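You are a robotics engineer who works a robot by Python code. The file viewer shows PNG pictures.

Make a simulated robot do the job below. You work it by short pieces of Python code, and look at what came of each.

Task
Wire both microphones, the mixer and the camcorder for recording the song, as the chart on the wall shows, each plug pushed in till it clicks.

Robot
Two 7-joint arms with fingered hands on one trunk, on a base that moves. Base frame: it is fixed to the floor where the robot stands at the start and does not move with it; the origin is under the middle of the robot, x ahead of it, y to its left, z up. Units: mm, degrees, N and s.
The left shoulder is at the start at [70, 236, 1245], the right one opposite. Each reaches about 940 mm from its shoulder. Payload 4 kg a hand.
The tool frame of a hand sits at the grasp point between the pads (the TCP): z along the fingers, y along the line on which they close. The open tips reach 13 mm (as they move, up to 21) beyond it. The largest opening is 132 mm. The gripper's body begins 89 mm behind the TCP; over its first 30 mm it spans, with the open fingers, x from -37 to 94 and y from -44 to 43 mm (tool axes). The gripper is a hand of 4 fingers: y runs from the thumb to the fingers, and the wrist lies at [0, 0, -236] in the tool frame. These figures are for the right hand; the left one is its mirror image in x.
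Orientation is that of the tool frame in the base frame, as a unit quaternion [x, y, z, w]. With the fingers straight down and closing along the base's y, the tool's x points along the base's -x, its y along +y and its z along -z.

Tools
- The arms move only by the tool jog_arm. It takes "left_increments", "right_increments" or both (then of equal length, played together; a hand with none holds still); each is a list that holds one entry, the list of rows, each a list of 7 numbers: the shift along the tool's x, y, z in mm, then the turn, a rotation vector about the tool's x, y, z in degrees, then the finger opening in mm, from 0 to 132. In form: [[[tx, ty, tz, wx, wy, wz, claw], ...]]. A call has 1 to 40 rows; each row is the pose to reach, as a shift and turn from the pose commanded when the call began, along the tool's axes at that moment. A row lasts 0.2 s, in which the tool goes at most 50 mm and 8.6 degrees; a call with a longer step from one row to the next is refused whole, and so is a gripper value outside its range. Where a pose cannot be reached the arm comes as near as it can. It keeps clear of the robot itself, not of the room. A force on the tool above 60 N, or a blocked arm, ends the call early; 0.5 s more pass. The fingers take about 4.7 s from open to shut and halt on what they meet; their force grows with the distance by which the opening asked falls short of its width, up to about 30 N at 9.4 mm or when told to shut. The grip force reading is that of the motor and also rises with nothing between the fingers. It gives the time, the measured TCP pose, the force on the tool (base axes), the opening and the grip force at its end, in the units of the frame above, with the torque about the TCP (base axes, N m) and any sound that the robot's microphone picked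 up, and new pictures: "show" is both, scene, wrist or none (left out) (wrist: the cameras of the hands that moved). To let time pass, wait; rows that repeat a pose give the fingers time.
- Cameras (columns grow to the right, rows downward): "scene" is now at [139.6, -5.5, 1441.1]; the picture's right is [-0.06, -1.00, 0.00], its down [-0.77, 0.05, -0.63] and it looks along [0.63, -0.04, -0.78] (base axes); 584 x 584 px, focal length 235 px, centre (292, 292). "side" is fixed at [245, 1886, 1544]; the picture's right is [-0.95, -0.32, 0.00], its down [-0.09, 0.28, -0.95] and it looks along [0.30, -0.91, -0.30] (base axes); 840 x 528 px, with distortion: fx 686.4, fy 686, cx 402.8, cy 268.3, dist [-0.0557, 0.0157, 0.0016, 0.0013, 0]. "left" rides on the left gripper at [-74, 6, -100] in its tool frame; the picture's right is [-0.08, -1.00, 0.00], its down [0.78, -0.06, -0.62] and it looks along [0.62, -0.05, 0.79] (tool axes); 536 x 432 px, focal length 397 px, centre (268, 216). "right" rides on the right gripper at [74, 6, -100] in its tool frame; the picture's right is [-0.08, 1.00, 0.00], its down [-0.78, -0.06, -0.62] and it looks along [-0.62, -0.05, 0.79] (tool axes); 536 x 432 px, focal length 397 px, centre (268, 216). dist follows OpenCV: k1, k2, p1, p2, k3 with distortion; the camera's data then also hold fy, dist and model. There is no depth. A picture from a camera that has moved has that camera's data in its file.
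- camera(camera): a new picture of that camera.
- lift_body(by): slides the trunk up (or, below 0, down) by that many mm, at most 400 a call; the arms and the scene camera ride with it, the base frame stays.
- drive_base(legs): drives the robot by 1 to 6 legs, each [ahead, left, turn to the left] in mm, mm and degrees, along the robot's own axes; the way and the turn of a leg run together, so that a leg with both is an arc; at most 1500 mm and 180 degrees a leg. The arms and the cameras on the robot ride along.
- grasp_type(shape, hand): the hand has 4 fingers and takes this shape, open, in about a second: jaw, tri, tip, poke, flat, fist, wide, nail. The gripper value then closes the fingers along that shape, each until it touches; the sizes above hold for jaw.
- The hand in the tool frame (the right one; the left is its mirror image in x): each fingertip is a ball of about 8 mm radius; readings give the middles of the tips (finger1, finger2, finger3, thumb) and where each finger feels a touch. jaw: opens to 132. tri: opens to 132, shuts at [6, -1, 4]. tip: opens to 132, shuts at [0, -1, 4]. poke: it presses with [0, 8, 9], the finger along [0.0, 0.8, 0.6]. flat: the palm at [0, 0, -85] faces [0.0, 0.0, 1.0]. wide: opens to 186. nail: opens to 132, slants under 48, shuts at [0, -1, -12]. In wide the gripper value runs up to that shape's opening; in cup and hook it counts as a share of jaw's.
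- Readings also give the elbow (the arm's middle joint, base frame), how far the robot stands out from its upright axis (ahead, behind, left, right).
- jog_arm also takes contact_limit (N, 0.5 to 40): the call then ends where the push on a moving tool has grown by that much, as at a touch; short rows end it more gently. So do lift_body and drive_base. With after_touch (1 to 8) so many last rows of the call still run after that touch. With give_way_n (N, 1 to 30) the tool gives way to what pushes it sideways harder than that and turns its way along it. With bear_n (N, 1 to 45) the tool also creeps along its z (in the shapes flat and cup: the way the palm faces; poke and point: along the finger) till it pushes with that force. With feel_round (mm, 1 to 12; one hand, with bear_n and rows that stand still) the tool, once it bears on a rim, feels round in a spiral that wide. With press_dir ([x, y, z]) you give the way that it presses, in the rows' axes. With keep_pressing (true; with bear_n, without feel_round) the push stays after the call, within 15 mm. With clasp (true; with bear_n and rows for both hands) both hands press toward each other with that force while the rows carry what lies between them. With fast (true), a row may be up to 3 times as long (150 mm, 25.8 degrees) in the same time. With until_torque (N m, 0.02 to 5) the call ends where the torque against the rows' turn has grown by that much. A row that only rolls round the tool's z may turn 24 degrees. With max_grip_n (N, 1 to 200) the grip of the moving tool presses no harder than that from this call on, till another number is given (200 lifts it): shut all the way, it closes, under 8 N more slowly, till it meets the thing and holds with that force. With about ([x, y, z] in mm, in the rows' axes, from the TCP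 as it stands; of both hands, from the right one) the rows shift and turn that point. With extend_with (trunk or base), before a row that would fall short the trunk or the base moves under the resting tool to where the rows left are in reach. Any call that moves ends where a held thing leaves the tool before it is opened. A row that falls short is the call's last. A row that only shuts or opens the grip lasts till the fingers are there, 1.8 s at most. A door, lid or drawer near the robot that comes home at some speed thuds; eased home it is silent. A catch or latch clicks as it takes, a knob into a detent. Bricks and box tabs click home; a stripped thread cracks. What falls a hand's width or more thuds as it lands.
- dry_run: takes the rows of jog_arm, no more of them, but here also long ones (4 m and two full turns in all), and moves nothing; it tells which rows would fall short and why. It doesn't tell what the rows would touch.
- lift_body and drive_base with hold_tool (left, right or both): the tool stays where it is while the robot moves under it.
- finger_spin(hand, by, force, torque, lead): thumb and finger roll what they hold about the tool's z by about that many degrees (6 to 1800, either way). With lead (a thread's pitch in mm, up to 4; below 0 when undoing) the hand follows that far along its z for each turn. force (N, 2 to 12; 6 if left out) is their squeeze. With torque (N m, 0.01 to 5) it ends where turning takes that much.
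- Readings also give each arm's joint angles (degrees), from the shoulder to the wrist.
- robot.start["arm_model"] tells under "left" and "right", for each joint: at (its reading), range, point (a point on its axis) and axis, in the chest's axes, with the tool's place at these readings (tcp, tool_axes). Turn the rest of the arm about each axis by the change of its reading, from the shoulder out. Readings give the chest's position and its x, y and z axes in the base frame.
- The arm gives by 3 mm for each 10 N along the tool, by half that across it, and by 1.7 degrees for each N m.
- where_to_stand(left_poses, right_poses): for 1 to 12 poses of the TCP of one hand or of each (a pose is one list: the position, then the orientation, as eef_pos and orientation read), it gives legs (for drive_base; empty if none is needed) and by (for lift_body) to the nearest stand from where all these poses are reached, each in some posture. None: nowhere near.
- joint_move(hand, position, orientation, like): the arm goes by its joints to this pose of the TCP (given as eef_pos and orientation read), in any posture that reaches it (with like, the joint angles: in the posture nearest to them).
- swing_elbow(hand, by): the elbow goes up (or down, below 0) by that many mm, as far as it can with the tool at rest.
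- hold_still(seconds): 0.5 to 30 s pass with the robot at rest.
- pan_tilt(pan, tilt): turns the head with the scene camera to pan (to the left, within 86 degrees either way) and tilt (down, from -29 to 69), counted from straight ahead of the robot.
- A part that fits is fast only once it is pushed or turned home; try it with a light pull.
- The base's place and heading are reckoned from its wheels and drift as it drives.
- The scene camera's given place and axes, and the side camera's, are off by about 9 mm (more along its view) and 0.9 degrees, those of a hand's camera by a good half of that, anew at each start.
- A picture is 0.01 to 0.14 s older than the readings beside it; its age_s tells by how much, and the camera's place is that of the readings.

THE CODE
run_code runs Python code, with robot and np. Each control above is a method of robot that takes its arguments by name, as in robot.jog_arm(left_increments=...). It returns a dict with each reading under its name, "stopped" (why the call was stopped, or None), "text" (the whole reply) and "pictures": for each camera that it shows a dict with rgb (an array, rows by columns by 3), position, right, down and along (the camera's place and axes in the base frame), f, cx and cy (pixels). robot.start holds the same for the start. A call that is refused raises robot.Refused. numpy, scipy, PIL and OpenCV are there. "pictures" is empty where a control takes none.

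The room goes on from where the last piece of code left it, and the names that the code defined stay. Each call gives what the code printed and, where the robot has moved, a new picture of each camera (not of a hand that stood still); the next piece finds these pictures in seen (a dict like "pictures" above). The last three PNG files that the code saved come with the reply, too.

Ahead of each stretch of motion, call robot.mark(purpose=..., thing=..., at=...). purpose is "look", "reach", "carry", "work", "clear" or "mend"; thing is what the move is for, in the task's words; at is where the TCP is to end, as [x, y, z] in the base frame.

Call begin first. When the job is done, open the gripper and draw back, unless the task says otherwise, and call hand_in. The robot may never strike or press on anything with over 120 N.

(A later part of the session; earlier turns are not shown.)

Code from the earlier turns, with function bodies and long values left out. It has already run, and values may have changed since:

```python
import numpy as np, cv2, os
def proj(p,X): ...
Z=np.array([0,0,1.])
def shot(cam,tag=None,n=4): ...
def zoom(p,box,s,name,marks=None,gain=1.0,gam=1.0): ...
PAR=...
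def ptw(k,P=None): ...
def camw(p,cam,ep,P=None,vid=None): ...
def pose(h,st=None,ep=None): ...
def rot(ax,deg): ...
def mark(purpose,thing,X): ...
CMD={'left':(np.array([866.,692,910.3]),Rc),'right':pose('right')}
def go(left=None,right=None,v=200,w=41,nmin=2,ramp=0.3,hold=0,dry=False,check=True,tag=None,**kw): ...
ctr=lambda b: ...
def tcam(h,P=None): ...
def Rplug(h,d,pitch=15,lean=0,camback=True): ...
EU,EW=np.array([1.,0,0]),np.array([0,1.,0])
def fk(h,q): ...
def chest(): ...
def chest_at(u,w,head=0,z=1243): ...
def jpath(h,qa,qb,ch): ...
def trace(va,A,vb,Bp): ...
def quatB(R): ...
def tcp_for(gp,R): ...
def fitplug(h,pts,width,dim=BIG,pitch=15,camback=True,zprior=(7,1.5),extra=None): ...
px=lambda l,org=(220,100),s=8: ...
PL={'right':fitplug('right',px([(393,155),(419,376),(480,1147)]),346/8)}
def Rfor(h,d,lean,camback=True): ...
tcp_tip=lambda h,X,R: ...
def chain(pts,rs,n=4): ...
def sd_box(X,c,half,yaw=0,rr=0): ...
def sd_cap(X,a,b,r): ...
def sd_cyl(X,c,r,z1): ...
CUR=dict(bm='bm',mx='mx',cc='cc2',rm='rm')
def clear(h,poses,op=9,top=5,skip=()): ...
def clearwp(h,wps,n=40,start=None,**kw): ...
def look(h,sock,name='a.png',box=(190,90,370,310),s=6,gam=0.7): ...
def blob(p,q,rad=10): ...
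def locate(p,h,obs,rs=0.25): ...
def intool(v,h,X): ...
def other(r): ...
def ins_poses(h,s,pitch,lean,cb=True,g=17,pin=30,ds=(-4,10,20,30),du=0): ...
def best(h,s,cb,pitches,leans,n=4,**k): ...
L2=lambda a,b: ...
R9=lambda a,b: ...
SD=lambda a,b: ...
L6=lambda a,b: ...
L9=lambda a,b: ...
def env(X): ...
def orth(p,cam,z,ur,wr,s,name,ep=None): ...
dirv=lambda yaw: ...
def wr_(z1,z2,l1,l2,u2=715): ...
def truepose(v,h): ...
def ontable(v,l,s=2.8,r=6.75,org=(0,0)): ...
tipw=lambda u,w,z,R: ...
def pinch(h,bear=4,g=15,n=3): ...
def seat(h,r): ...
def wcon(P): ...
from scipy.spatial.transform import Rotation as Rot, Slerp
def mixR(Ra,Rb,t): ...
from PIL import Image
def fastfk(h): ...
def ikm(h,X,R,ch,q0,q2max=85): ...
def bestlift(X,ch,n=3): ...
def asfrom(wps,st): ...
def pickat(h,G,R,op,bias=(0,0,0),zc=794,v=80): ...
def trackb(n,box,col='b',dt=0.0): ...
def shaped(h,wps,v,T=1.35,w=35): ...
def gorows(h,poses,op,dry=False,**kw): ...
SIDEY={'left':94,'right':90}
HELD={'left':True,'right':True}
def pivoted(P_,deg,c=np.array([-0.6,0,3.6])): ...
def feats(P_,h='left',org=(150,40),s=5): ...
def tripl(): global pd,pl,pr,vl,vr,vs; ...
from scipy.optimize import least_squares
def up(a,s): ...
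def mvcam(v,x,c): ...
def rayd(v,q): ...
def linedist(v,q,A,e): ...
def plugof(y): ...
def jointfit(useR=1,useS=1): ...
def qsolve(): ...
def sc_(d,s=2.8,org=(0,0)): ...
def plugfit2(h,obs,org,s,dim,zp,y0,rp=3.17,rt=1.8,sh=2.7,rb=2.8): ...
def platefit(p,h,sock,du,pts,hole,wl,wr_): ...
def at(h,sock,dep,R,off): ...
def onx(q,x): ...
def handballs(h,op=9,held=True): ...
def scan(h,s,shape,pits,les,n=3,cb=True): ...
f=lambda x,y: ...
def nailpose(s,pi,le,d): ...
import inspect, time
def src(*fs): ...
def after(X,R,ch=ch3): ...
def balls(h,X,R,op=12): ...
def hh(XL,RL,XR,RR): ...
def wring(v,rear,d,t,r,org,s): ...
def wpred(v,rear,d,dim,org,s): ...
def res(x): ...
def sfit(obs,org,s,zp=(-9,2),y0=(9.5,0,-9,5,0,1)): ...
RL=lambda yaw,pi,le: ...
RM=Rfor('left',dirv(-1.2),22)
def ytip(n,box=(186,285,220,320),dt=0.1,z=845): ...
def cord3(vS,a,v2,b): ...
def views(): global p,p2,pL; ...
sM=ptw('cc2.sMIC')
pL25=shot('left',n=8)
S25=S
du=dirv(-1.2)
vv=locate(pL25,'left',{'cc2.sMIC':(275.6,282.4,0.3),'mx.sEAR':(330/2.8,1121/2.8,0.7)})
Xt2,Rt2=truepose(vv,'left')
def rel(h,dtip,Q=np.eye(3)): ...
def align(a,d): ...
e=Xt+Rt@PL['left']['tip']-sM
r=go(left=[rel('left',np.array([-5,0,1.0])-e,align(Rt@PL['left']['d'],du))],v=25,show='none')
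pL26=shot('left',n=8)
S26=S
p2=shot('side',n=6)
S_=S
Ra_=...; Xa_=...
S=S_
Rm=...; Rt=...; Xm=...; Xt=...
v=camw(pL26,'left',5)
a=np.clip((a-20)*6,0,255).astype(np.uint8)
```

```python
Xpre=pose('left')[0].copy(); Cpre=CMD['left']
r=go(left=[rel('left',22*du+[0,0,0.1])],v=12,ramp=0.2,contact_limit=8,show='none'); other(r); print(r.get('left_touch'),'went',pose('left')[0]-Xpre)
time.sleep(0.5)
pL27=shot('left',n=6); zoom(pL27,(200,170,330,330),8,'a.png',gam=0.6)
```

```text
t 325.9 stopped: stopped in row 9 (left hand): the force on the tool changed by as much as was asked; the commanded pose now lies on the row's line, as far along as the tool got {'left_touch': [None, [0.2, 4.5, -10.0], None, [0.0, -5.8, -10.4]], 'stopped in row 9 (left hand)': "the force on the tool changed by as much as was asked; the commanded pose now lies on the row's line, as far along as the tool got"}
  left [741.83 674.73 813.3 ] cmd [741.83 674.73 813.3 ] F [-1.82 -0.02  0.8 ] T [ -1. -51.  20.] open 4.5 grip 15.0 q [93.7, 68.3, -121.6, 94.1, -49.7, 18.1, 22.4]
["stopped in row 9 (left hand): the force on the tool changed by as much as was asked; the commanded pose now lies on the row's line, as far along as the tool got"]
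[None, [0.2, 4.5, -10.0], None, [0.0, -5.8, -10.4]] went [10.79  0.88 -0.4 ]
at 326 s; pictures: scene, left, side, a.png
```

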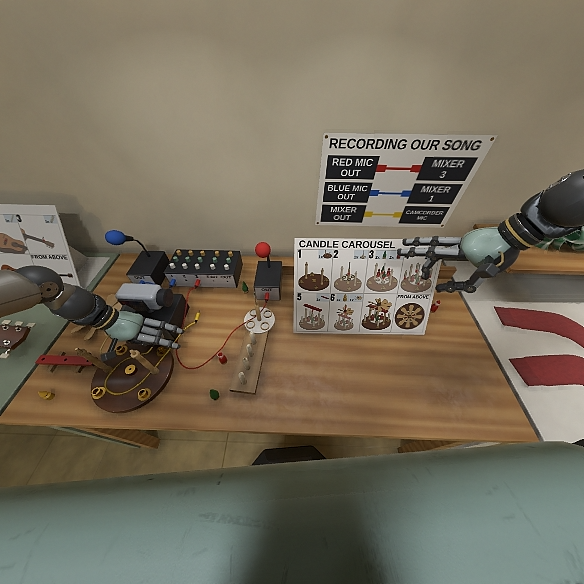

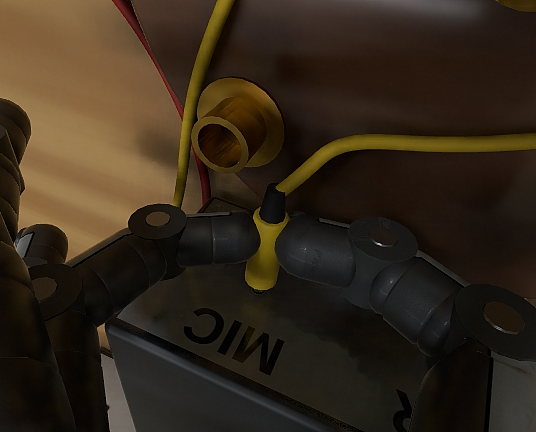

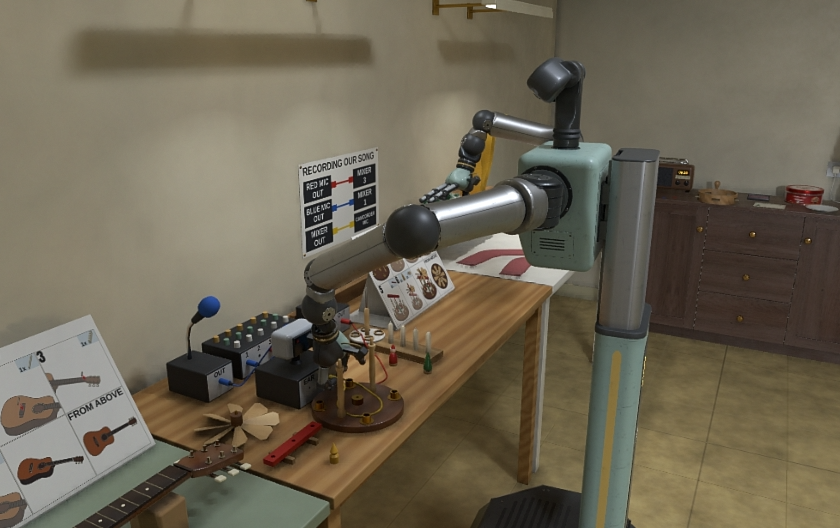

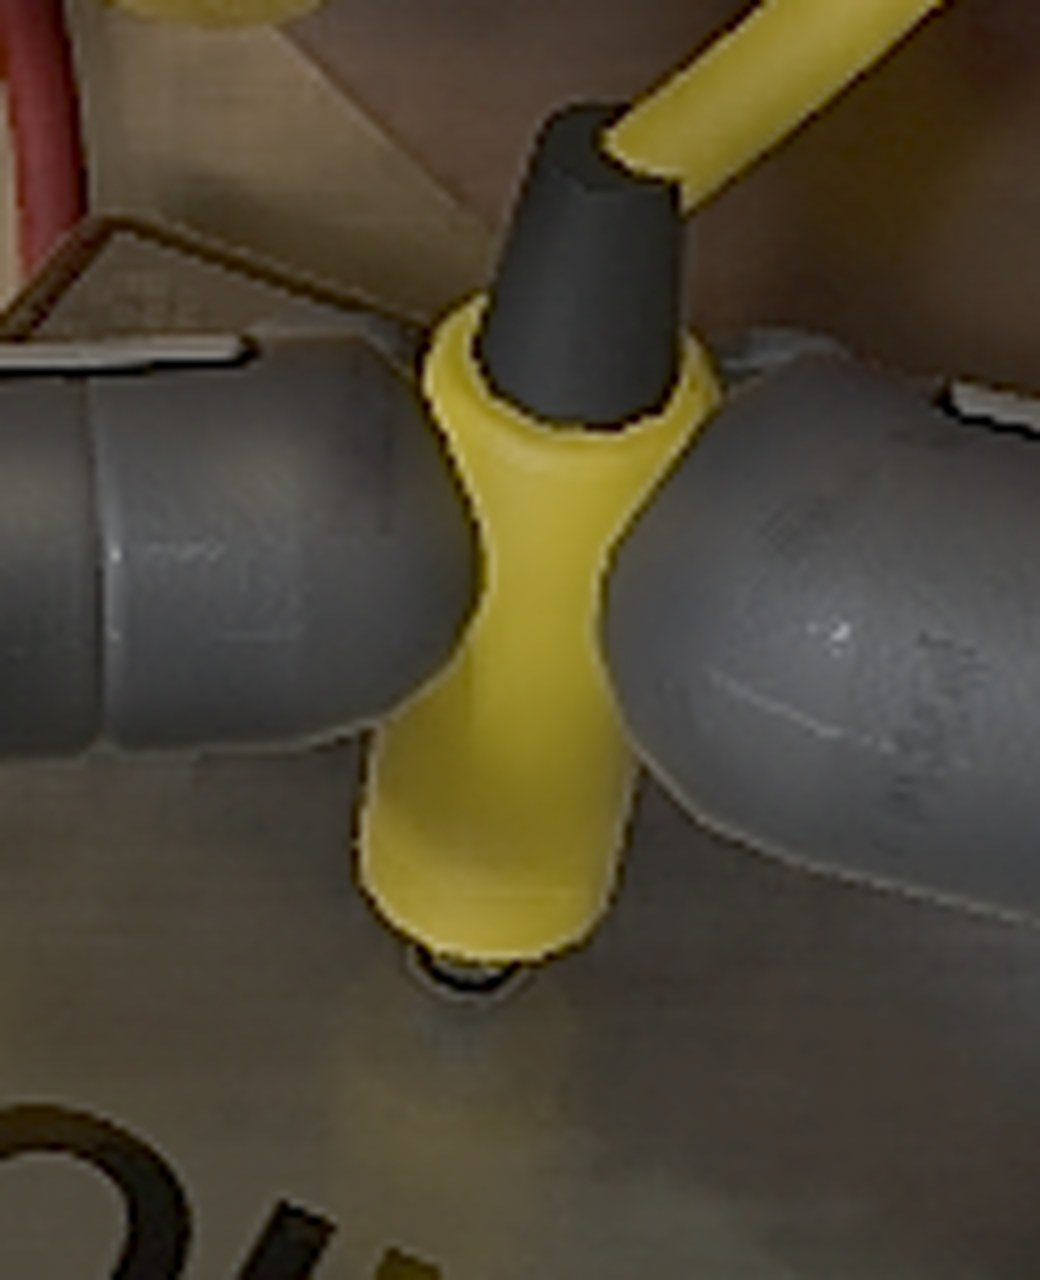

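```python
P27=sfit({'bootTop':102,'rearL':424,'rearR':720,'rearY':380,'frontBot':964,'frontL':359,'frontR':617},(200,170),8,zp=(-8.2,0.7))
print(pose('left')[1]@P27['d']*57.3)
r=go(left=[rel('left',[0.3,-0.8,0.8])],v=5,nmin=2,max_grip_n=30,show='none'); other(r); seat('left',r); print(r['left_fingertips'],r.get('left_touch'))
pL28=shot('left',n=6); zoom(pL28,(200,170,330,330),8,'a.png',gam=0.6)
```

```text
plug [ 8.54 -0.55 -8.92  2.62  2.31] res [-0.1  0.7 -0.8 -0.  -0.   0.7 -0.6 -1. ]
[57.22 -1.34  2.61]
t 326.7 stopped: None {'left_touch': [None, [0.6, 4.6, -9.0], None, [1.0, -6.4, -9.0]]}
  left [741.85 675.24 814.  ] cmd [742.13 673.93 814.1 ] F [-2.48  0.77 -1.6 ] T [-20.  57.  30.] open 3.0 grip 29.8 q [93.8, 68.5, -121.5, 94.5, -49.6, 17.9, 22.1]
[]
  tips [  0.1   9.  -10.4] [ -0.1 -12.6 -13.5] apart 21.8 angles [18, 36]
[[-22.8, 78.9, 3.2], [0.1, 9.0, -10.4], [22.6, 78.5, 4.0], [-0.1, -12.6, -13.5]] [None, [0.6, 4.6, -9.0], None, [1.0, -6.4, -9.0]]
at 327 s; pictures: scene, side, a.png
```

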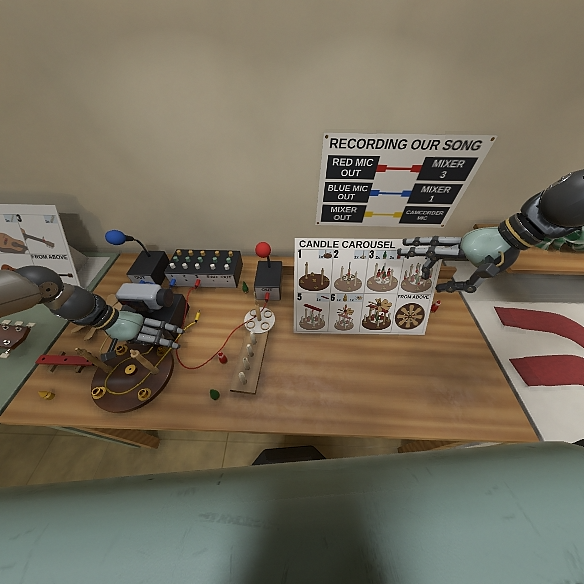

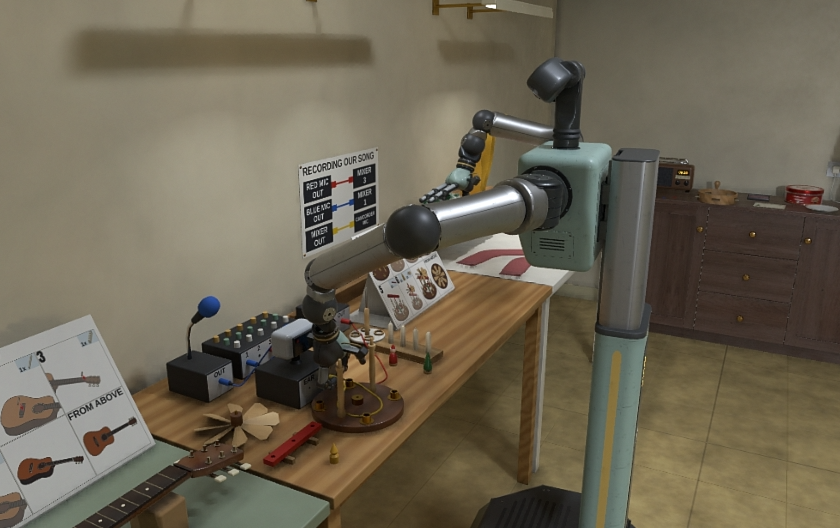

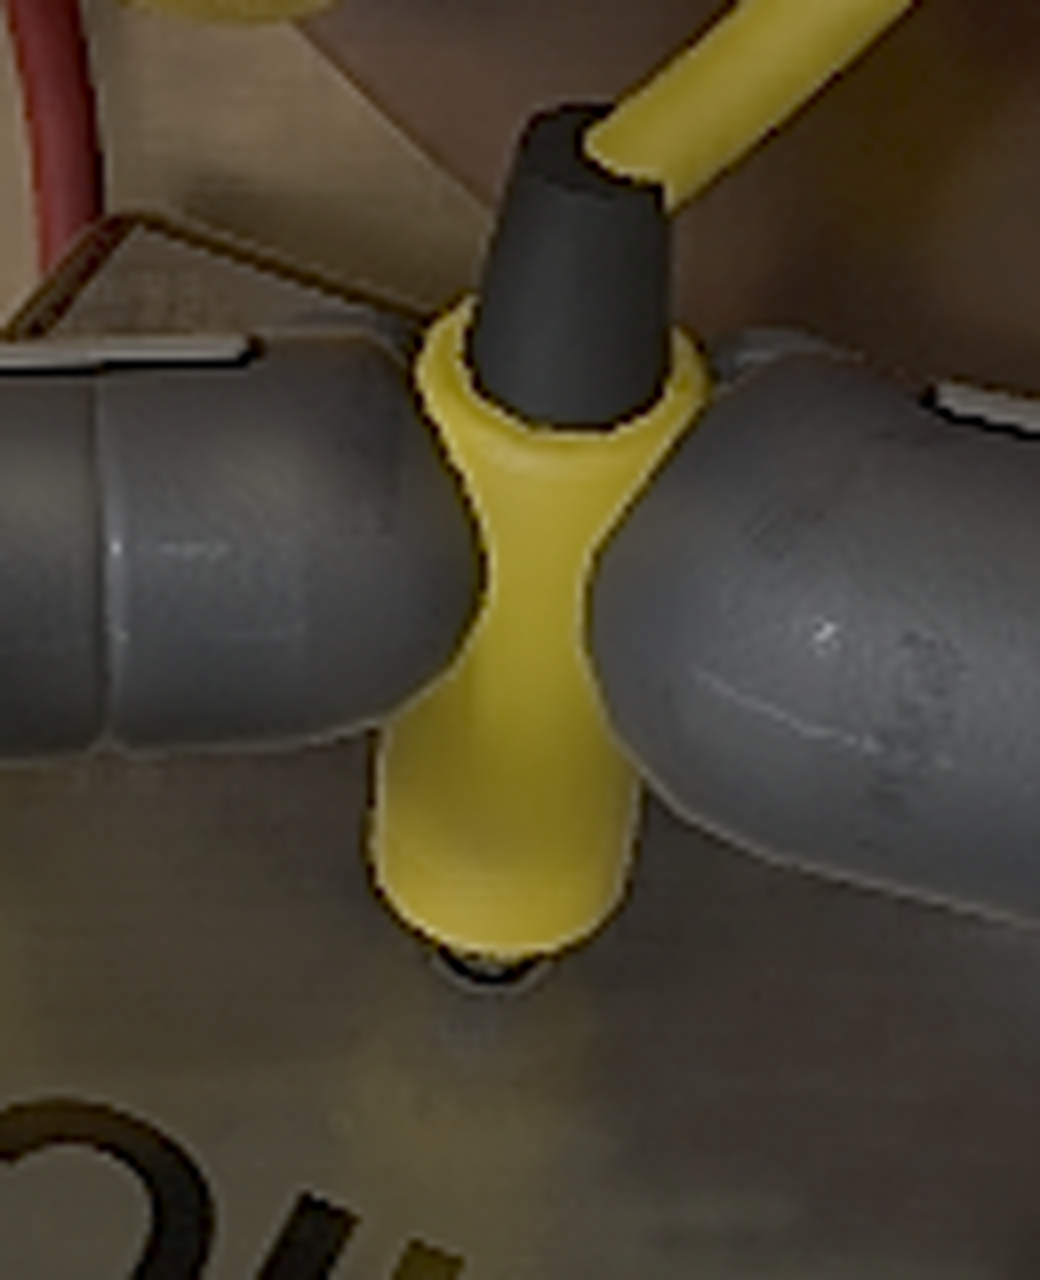

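```python
r=go(left=[rel('left',13*du+[0,0,-0.2])],v=12,ramp=0.4,contact_limit=20,show='none'); other(r); seat('left',r); print(r.get('left_touch'),'went',pose('left')[0]-Xpre)
time.sleep(0.5)
pL29=shot('left',n=6); zoom(pL29,(200,170,330,330),8,'a.png',gam=0.6)
p2=shot('side',n=6); zoom(p2,(250,300,410,440),7,'c.png',gam=0.7)
```

```text
t 328.5 stopped: None {'left_touch': [None, [0.7, 3.7, -8.4], None, [1.2, -6.7, -10.3]]}
  left [751.17 673.87 812.5 ] cmd [755.12 673.65 813.9 ] F [-11.46  -2.37   2.4 ] T [ 16. -89.  30.] open 2.9 grip 30.4 q [93.2, 66.6, -121.0, 92.3, -49.7, 18.9, 22.2]
[]
  tips [  0.1   9.  -10.4] [ -0.3 -12.1 -13.5] apart 21.3 angles [21, 31]
[None, [0.7, 3.7, -8.4], None, [1.2, -6.7, -10.3]] went [20.14  0.02 -1.2 ]
at 329 s; pictures: scene, left, side, a.png, c.png
```

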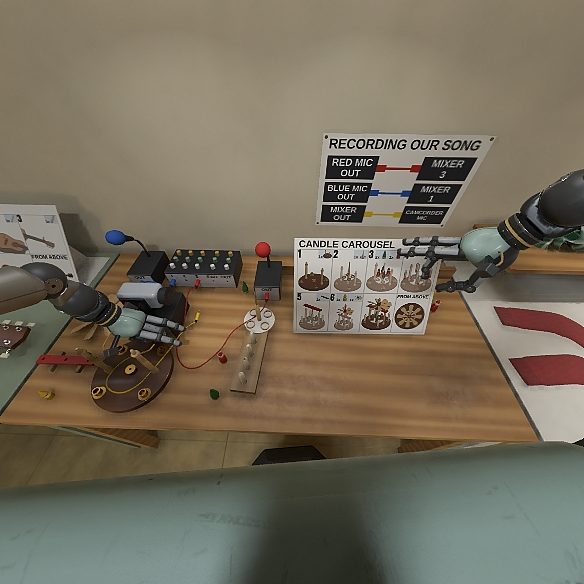

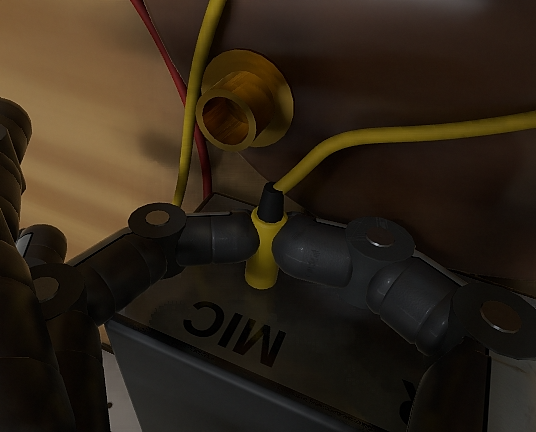

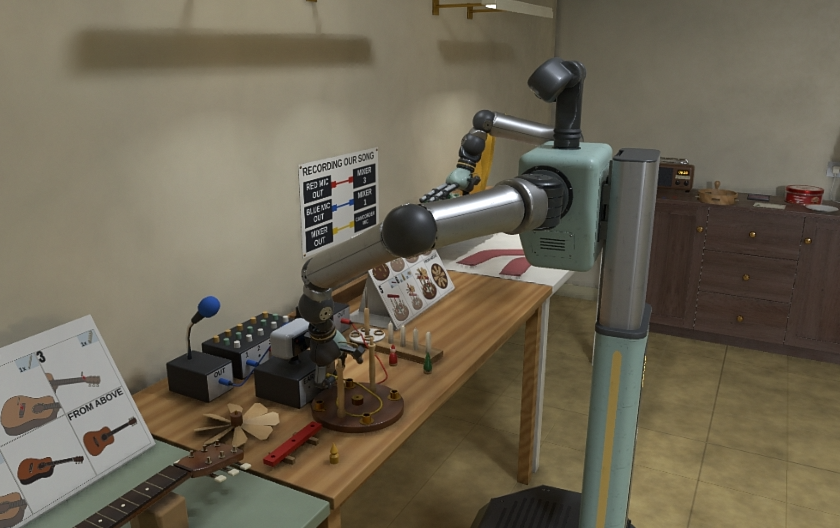

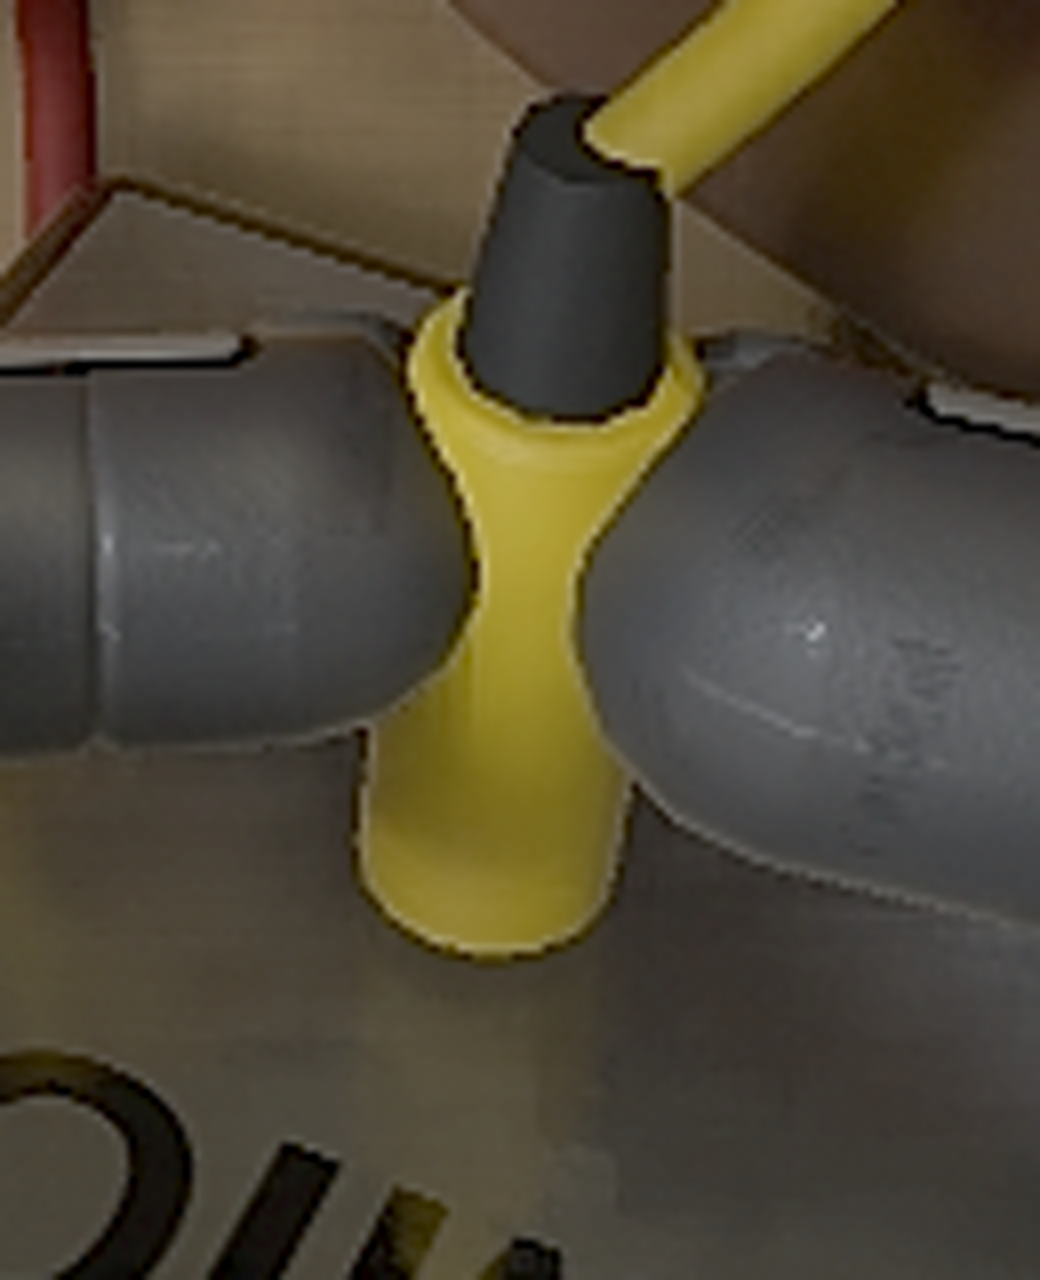

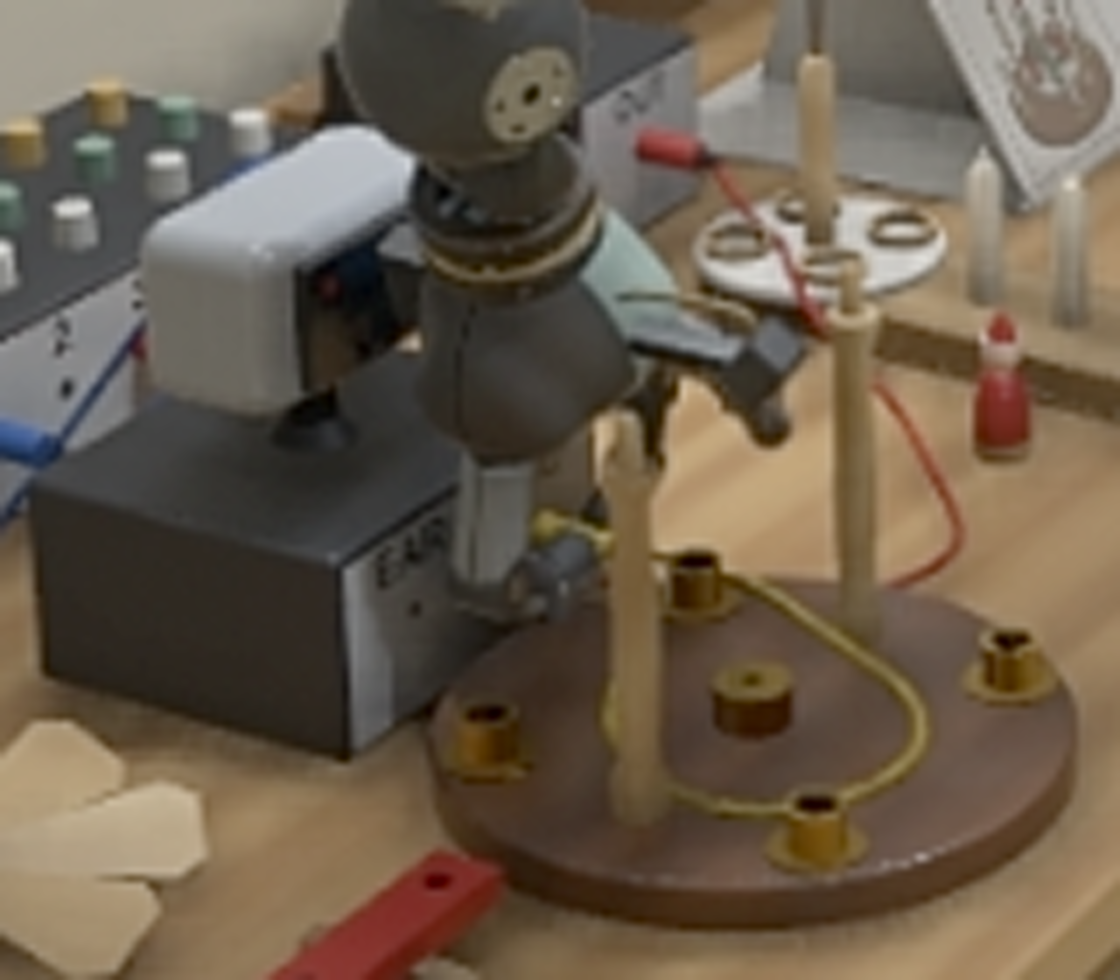

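```python
import linecache
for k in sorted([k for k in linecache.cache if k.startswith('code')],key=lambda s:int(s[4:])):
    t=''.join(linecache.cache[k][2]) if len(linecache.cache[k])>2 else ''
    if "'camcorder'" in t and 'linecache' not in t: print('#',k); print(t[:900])
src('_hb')
p=shot('scene',n=6); zoom(p,(100,260,220,360),11,'a.png',gam=0.8)
zoom(pL29,(90,180,330,400),6,'b.png',gam=0.55)
```

```text
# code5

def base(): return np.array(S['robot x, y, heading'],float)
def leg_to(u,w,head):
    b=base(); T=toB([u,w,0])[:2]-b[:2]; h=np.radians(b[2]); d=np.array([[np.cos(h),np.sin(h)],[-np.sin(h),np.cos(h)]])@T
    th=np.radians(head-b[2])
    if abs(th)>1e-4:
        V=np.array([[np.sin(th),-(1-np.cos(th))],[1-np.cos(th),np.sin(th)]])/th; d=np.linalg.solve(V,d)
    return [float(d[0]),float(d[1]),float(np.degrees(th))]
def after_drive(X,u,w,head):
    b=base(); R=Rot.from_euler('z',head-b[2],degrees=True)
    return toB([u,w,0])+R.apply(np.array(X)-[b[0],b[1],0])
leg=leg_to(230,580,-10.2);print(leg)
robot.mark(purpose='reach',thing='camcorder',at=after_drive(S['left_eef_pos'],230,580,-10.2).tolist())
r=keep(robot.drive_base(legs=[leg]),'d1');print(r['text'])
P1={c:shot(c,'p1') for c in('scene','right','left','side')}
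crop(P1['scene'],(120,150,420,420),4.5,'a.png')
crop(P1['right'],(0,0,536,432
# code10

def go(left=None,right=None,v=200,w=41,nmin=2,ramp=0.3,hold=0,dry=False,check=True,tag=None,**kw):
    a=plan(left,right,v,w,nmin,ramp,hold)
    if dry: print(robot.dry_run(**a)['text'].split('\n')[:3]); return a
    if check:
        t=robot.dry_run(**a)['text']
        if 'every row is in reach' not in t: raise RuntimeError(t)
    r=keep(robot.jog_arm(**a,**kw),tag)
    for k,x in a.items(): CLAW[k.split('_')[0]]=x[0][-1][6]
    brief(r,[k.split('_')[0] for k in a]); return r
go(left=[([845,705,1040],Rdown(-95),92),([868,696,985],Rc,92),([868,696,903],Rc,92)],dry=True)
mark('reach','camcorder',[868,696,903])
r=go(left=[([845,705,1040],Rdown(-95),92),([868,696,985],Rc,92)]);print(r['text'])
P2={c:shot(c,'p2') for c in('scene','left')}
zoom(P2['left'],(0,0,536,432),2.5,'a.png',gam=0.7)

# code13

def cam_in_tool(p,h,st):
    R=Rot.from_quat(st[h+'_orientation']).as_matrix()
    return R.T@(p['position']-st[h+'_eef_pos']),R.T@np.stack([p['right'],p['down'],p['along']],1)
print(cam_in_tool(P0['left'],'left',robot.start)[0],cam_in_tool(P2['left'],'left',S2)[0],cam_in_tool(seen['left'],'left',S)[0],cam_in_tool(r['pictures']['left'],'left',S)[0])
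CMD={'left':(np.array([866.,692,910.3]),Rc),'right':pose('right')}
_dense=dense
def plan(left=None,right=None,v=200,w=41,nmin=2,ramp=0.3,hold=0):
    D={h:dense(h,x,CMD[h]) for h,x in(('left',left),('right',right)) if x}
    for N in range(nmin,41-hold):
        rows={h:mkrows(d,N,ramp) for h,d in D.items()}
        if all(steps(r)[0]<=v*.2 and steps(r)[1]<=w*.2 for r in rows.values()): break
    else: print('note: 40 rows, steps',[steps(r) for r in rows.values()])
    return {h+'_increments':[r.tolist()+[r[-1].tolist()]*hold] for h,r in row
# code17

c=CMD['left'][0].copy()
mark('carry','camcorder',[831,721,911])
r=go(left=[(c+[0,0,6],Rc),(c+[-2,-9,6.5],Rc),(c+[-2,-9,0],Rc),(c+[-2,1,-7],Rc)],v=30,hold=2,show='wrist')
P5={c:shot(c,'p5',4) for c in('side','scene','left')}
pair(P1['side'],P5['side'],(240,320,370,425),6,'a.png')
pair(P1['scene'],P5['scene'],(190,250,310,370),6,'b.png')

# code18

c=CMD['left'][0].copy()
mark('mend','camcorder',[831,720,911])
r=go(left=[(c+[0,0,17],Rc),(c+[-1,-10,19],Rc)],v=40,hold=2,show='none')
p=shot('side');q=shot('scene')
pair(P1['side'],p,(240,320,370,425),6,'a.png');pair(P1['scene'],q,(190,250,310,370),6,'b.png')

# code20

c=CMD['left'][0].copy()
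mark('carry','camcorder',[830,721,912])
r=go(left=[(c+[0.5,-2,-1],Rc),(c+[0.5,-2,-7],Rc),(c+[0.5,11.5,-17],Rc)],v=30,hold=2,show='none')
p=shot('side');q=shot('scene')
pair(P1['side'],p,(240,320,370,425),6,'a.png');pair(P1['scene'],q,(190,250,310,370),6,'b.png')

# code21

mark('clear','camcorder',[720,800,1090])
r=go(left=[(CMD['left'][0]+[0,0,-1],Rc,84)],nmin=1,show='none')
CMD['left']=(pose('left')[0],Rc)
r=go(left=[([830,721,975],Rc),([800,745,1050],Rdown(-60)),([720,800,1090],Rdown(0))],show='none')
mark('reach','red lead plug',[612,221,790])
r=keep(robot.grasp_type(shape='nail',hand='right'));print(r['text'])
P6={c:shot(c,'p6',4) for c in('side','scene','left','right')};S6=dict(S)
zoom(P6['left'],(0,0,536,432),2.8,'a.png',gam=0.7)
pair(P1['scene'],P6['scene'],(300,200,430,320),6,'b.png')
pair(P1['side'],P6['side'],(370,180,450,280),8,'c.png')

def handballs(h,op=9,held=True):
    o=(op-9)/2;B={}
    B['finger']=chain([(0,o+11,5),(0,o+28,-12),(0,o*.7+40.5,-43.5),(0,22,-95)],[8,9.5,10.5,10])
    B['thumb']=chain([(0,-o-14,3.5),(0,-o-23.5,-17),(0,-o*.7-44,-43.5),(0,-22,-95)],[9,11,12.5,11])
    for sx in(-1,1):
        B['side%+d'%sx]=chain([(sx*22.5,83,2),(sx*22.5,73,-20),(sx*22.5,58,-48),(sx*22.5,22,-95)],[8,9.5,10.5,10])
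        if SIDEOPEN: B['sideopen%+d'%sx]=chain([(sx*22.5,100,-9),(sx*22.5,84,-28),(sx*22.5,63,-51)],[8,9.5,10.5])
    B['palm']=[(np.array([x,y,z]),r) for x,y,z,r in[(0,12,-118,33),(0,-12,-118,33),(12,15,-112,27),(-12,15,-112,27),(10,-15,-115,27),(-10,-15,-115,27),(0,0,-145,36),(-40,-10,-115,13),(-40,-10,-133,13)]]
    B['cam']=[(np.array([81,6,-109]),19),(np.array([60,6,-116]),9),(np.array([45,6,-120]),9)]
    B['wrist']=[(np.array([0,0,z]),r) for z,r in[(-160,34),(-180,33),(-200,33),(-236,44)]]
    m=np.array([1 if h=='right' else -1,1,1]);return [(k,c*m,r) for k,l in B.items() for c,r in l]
at 329 s; pictures: a.png, b.png
```

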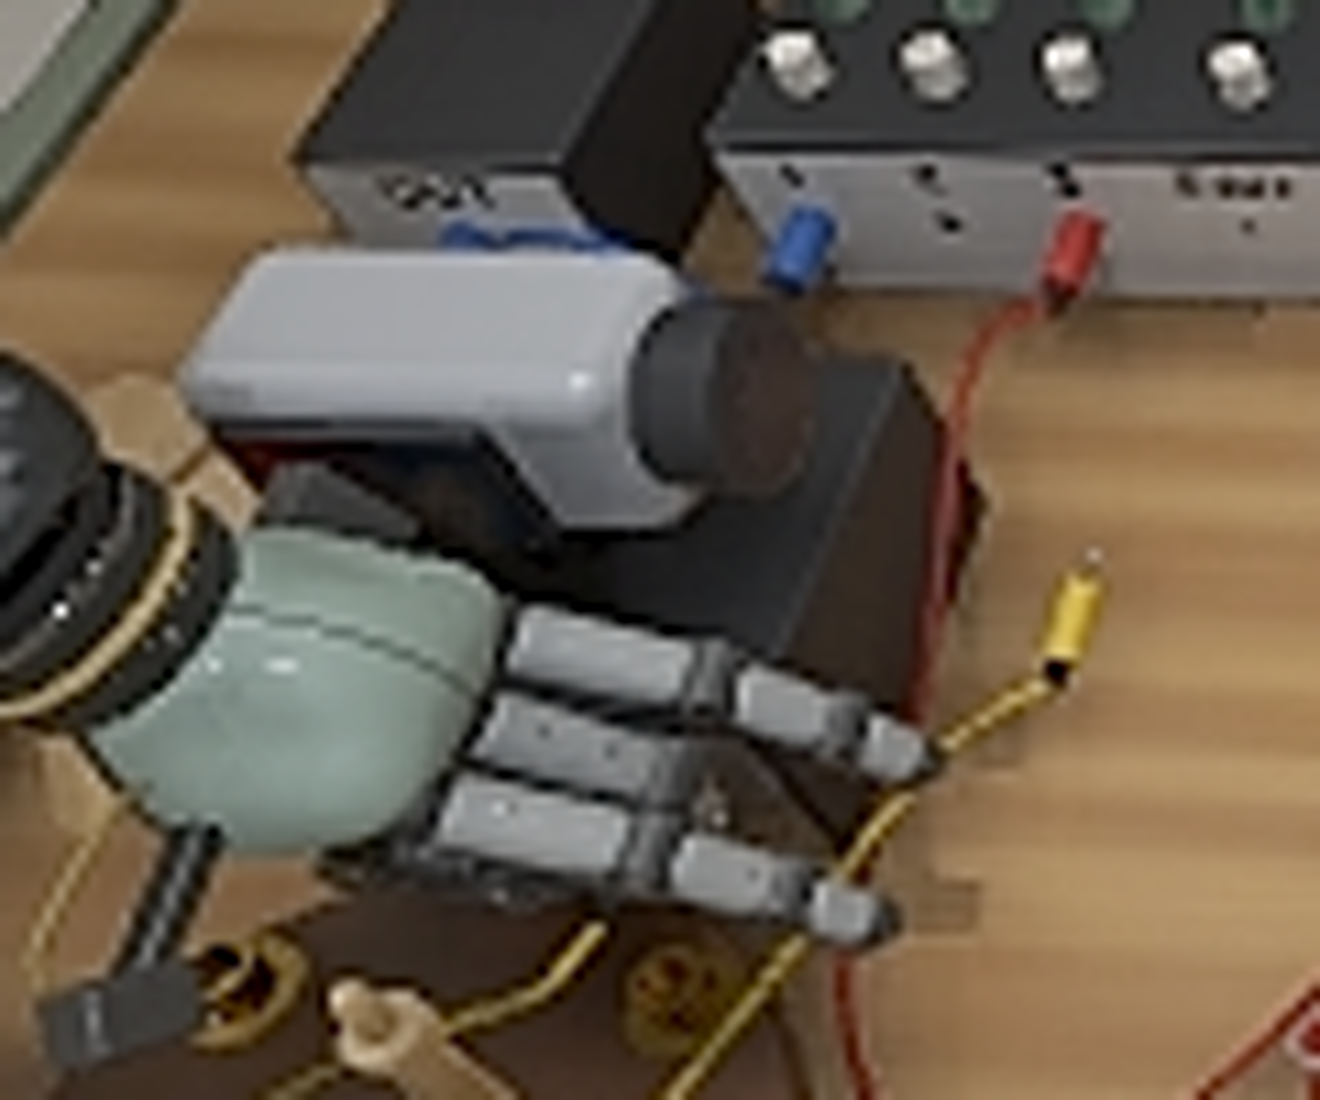

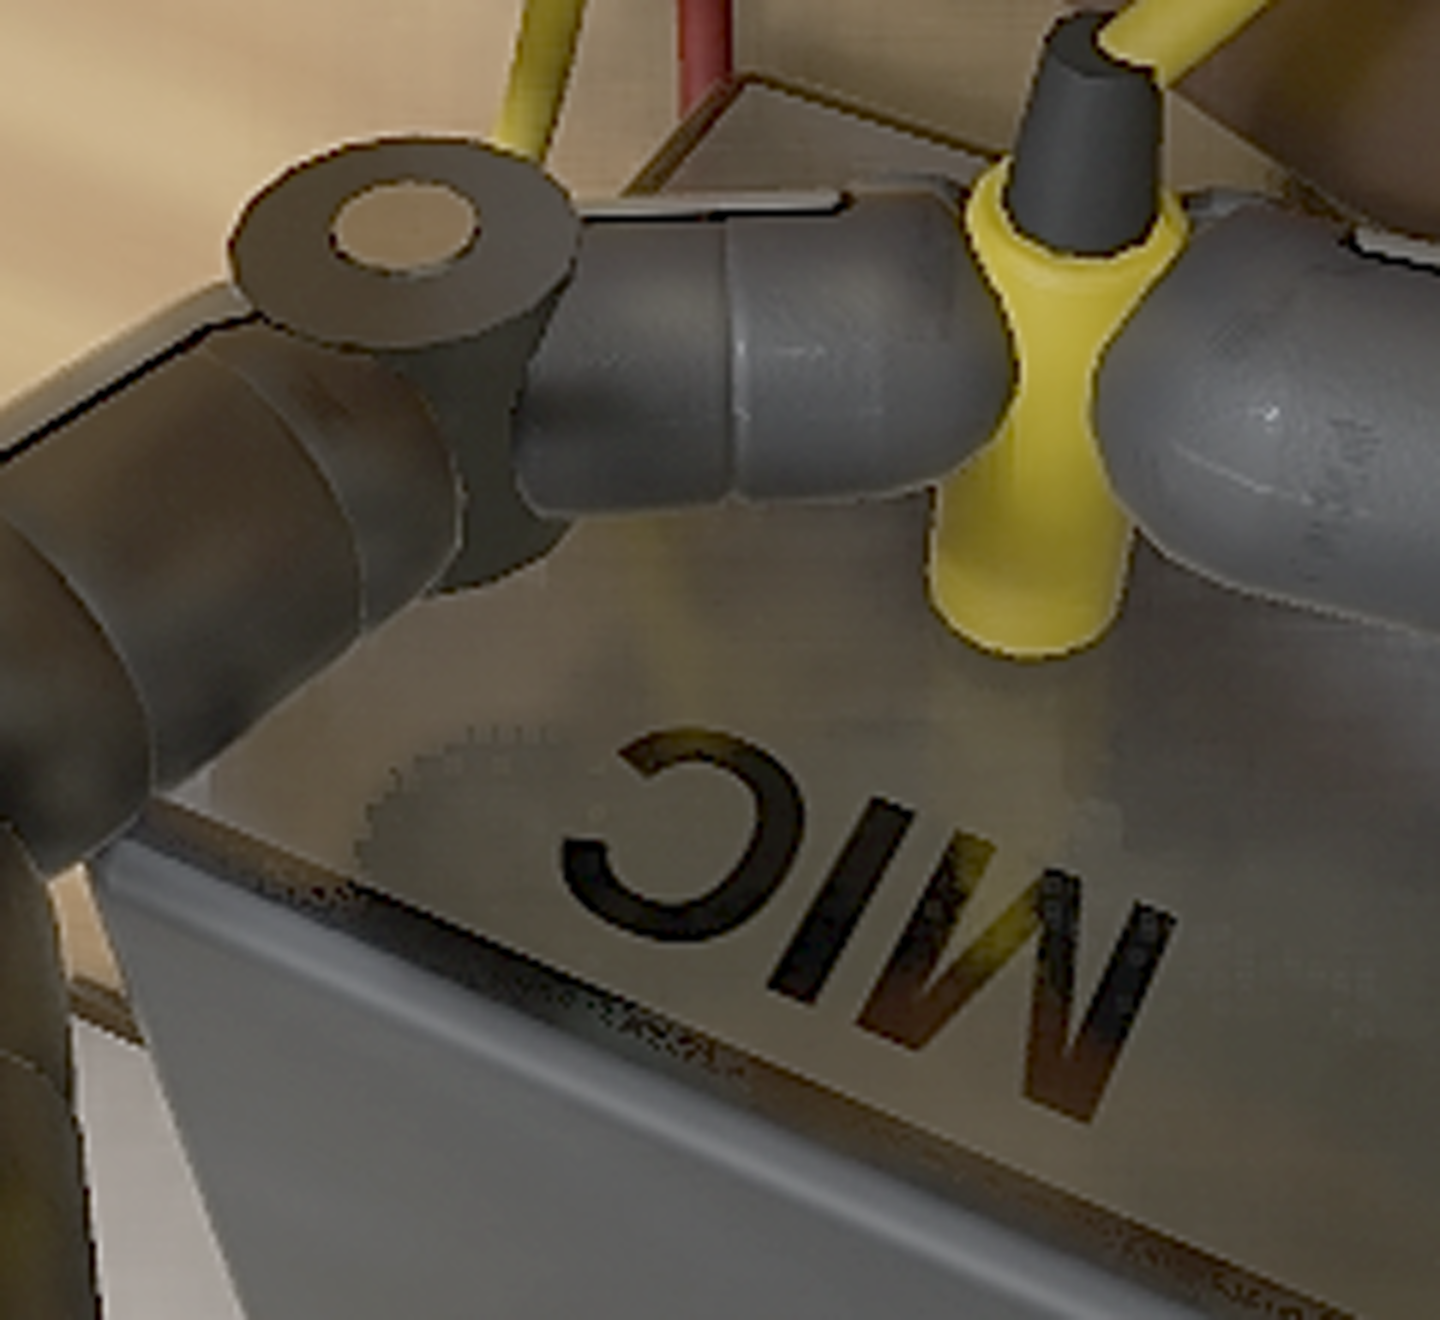

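```python
S_=S; S=S26
Xt26,Rt26=platefit(pL26,'left',sM,du,{'Rt':px([(241,456)],(90,270),7)[0]},np.array([258.6,306.0]),106,35); X26m,R26m=pose('left'); S=S_
c=tcam('left')
def toolview(X,R,h='left'):
    c=tcam(h); return {**c,'position':X+R@c['position'],**{k:R@c[k] for k in('right','down','along')}}
v26=toolview(Xt26,Rt26); dw=np.cross(Z,du)
def onplate(v,q):
    d=rayd(v,q); X=v['position']+d*((sM-v['position'])@du)/(d@du); return np.array([0,(X-sM)@dw,X[2]-sM[2]])
LET=np.array([onplate(v26,q) for q in px([(1254,845),(1352,610),(1113,510),(1006,732),(1024,466),(910,686),(747,414)],(90,270),7)]+[[0,-35.4,-35.0]]); print(LET.round(1).tolist())
def letfit(q,idx=None):
    L=LET if idx is None else LET[idx]
    Xm,Rm=pose('left'); X=Xm+(Xt26-X26m); R=Rt26@R26m.T@Rm; v=toolview(X,R)
    def res(x): return np.r_[(proj(v,x[:3]+L@(rot(Z,x[3])@rot(EW,x[4])@rot(EU,x[5])).T)-q).ravel()/0.3,x[4:]/0.4]
    o=least_squares(res,np.r_[sM,0,0.01,0.01]); print('socket',o.x,'res',np.abs(o.fun).max().round(1)); return o.x,X,R
x29,X29,R29=letfit(np.array(px([(1089,1126),(1180,916),(960,829),(856,1025),(877,794),(765,987),(616,753),(748,85)],(90,180),6)))
P29=sfit({'bootTop':94,'rearL':407,'rearR':703,'rearY':372,'frontBot':957,'frontL':358,'frontR':617},(200,170),8,zp=(-8.2,0.7))
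print('front-socket',X29+R29@P29['front']-x29[:3],'dir',R29@P29['d']*57.3)
ctr0=np.r_[PAR['cc'][:2],0]+64*dirv(PAR['cc'][2]); ctrn=lambda x:x[:3]*[1,1,0]+64*dirv(x[3])+35.2*dirv(x[3]+90); print(ctrn(x29)-ctr0,np.linalg.norm(ctrn(x29)-ctr0))
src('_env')
```

```text
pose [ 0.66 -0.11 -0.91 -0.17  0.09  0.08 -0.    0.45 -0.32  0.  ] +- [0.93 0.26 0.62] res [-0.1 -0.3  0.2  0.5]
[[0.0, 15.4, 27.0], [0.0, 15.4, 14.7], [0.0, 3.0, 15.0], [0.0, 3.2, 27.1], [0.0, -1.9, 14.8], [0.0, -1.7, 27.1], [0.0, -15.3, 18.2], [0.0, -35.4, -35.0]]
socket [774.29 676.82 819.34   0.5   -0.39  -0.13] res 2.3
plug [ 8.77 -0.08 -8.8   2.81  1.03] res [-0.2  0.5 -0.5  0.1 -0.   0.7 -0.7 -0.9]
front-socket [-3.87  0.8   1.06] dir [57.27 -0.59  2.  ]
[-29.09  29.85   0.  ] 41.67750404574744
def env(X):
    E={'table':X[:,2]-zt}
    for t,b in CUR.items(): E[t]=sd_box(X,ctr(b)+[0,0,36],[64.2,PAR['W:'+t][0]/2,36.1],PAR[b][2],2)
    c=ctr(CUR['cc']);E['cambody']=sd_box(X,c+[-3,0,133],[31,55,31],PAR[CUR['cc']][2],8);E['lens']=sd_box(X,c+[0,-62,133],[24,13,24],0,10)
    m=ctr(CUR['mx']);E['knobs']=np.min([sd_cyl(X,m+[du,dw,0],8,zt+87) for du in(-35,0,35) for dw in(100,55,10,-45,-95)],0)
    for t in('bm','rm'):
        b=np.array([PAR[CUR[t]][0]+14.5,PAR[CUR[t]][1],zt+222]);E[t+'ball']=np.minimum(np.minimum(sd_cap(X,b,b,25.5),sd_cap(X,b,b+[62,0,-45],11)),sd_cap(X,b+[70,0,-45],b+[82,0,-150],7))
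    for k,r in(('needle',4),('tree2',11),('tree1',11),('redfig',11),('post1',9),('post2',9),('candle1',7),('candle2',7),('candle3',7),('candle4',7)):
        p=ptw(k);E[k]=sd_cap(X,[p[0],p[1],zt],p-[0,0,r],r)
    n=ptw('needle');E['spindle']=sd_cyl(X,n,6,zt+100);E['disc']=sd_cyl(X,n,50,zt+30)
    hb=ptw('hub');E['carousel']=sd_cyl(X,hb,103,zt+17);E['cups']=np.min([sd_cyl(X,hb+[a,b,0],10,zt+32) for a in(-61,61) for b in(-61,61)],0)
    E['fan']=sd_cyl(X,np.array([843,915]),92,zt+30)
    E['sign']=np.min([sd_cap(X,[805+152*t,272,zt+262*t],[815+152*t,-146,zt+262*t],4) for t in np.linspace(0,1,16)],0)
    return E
at 329 s; pictures: none, as the robot has not moved
```

```python
cc2_old=PAR['cc2'].copy()
def setcc(x): PAR['cc3']=np.r_[(x[:3]+35.25*dirv(x[3]+90))[:2],x[3]]; CUR['cc']='cc3'
setcc(x29); print(PAR['cc3'],ctr('cc3'))
SIDEY['right']=82; HELD['left']=False
XL,RLn=pose('left'); qr=np.array(S['right_joint angles'])
for yaw in(0,-20,20):
    for pi,le in((10,-25),(15,-35),(20,-45),(0,-35)):
        R=Rplug('right',dirv(yaw),pi,le); X=np.array([843,685,944+9.])-R@[0,-10,4]
        m,q_=ikm('right',X,R,chest(),qr); print(yaw,pi,le,X.round(),round(m),q_.round(),round(hh(XL,RLn,X,R)),clear('right',[(X,R)],op=2,top=3))
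print(S['left_elbow'],CMD['right'][0])
```

```text
[773.99 712.07   0.5 ] [837.97 712.62 782.21]
0 10 -25 [842. 692. 961.] -26 [  88.  -47. -173.   11.   -1.   53.  142.] 32 [(-2.0, 'cambody', 'thumb', 0), (18.4, 'lens', 'thumb', 0), (89.9, 'cc', 'thumb', 0)]
0 15 -35 [842. 691. 962.] -9 [  90.  -32. -103.   35.  -45.    3.   83.] 31 [(-2.1, 'cambody', 'thumb', 0), (15.5, 'lens', 'thumb', 0), (89.8, 'cc', 'thumb', 0)]
0 20 -45 [842. 689. 963.] 4 [ 77. -19. -87.  54. -38. -21.  72.] 33 [(-2.2, 'cambody', 'thumb', 0), (10.0, 'lens', 'thumb', 0), (89.7, 'cc', 'thumb', 0)]
0 0 -35 [843. 691. 962.] -16 [  91.  -39. -149.   19.   -5.   48.  124.] 37 [(-2.1, 'cambody', 'thumb', 0), (15.8, 'lens', 'thumb', 0), (89.8, 'cc', 'thumb', 0)]
-20 10 -25 [845. 692. 961.] -37 [  89.  -51. -184.   11.   -3.   52.  167.] 6 [(-2.0, 'cambody', 'thumb', 0), (19.0, 'lens', 'thumb', 0), (84.0, 'bmball', 'side-1', 0)]
-20 15 -35 [844. 691. 962.] -11 [ 69. -34. -59.  35. -43. -50.  55.] 11 [(-2.1, 'cambody', 'thumb', 0), (16.4, 'lens', 'thumb', 0), (89.8, 'cc', 'thumb', 0)]
-20 20 -45 [843. 690. 963.] -2 [ 69. -25. -77.  52. -37. -48.  73.] 17 [(-2.2, 'cambody', 'thumb', 0), (10.4, 'lens', 'thumb', 0), (89.7, 'cc', 'thumb', 0)]
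-20 0 -35 [845. 691. 962.] -13 [  96.  -36. -125.   32.  -33.   24.  118.] 38 [(-2.1, 'cambody', 'thumb', 0), (16.2, 'lens', 'thumb', 0), (88.8, 'bmball', 'side-1', 0)]
20 10 -25 [840. 692. 961.] -99 [  91.  -43. -163.   14.    1.   55.  119.] 17 [(-2.0, 'cambody', 'thumb', 0), (18.3, 'lens', 'thumb', 0), (89.9, 'cc', 'thumb', 0)]
20 15 -35 [840. 690. 962.] -10 [  95.  -33. -128.   32.  -23.   33.   89.] 18 [(-2.1, 'cambody', 'thumb', 0), (15.3, 'lens', 'thumb', 0), (89.8, 'cc', 'thumb', 0)]
20 20 -45 [840. 689. 963.] 3 [ 84. -20. -99.  45. -33.   9.  65.] 19 [(-2.2, 'cambody', 'thumb', 0), (10.0, 'lens', 'thumb', 0), (89.7, 'cc', 'thumb', 0)]
20 0 -35 [841. 691. 962.] -99 [ 254.  222. -155.   11.   -1.  283.  290.] 17 [(-2.1, 'cambody', 'thumb', 0), (16.2, 'lens', 'thumb', 0), (89.8, 'cc', 'thumb', 0)]
[602.9, 726.5, 1244.9] [ 784.23  -43.48 1065.5 ]
at 329 s; pictures: none, as the robot has not moved
```

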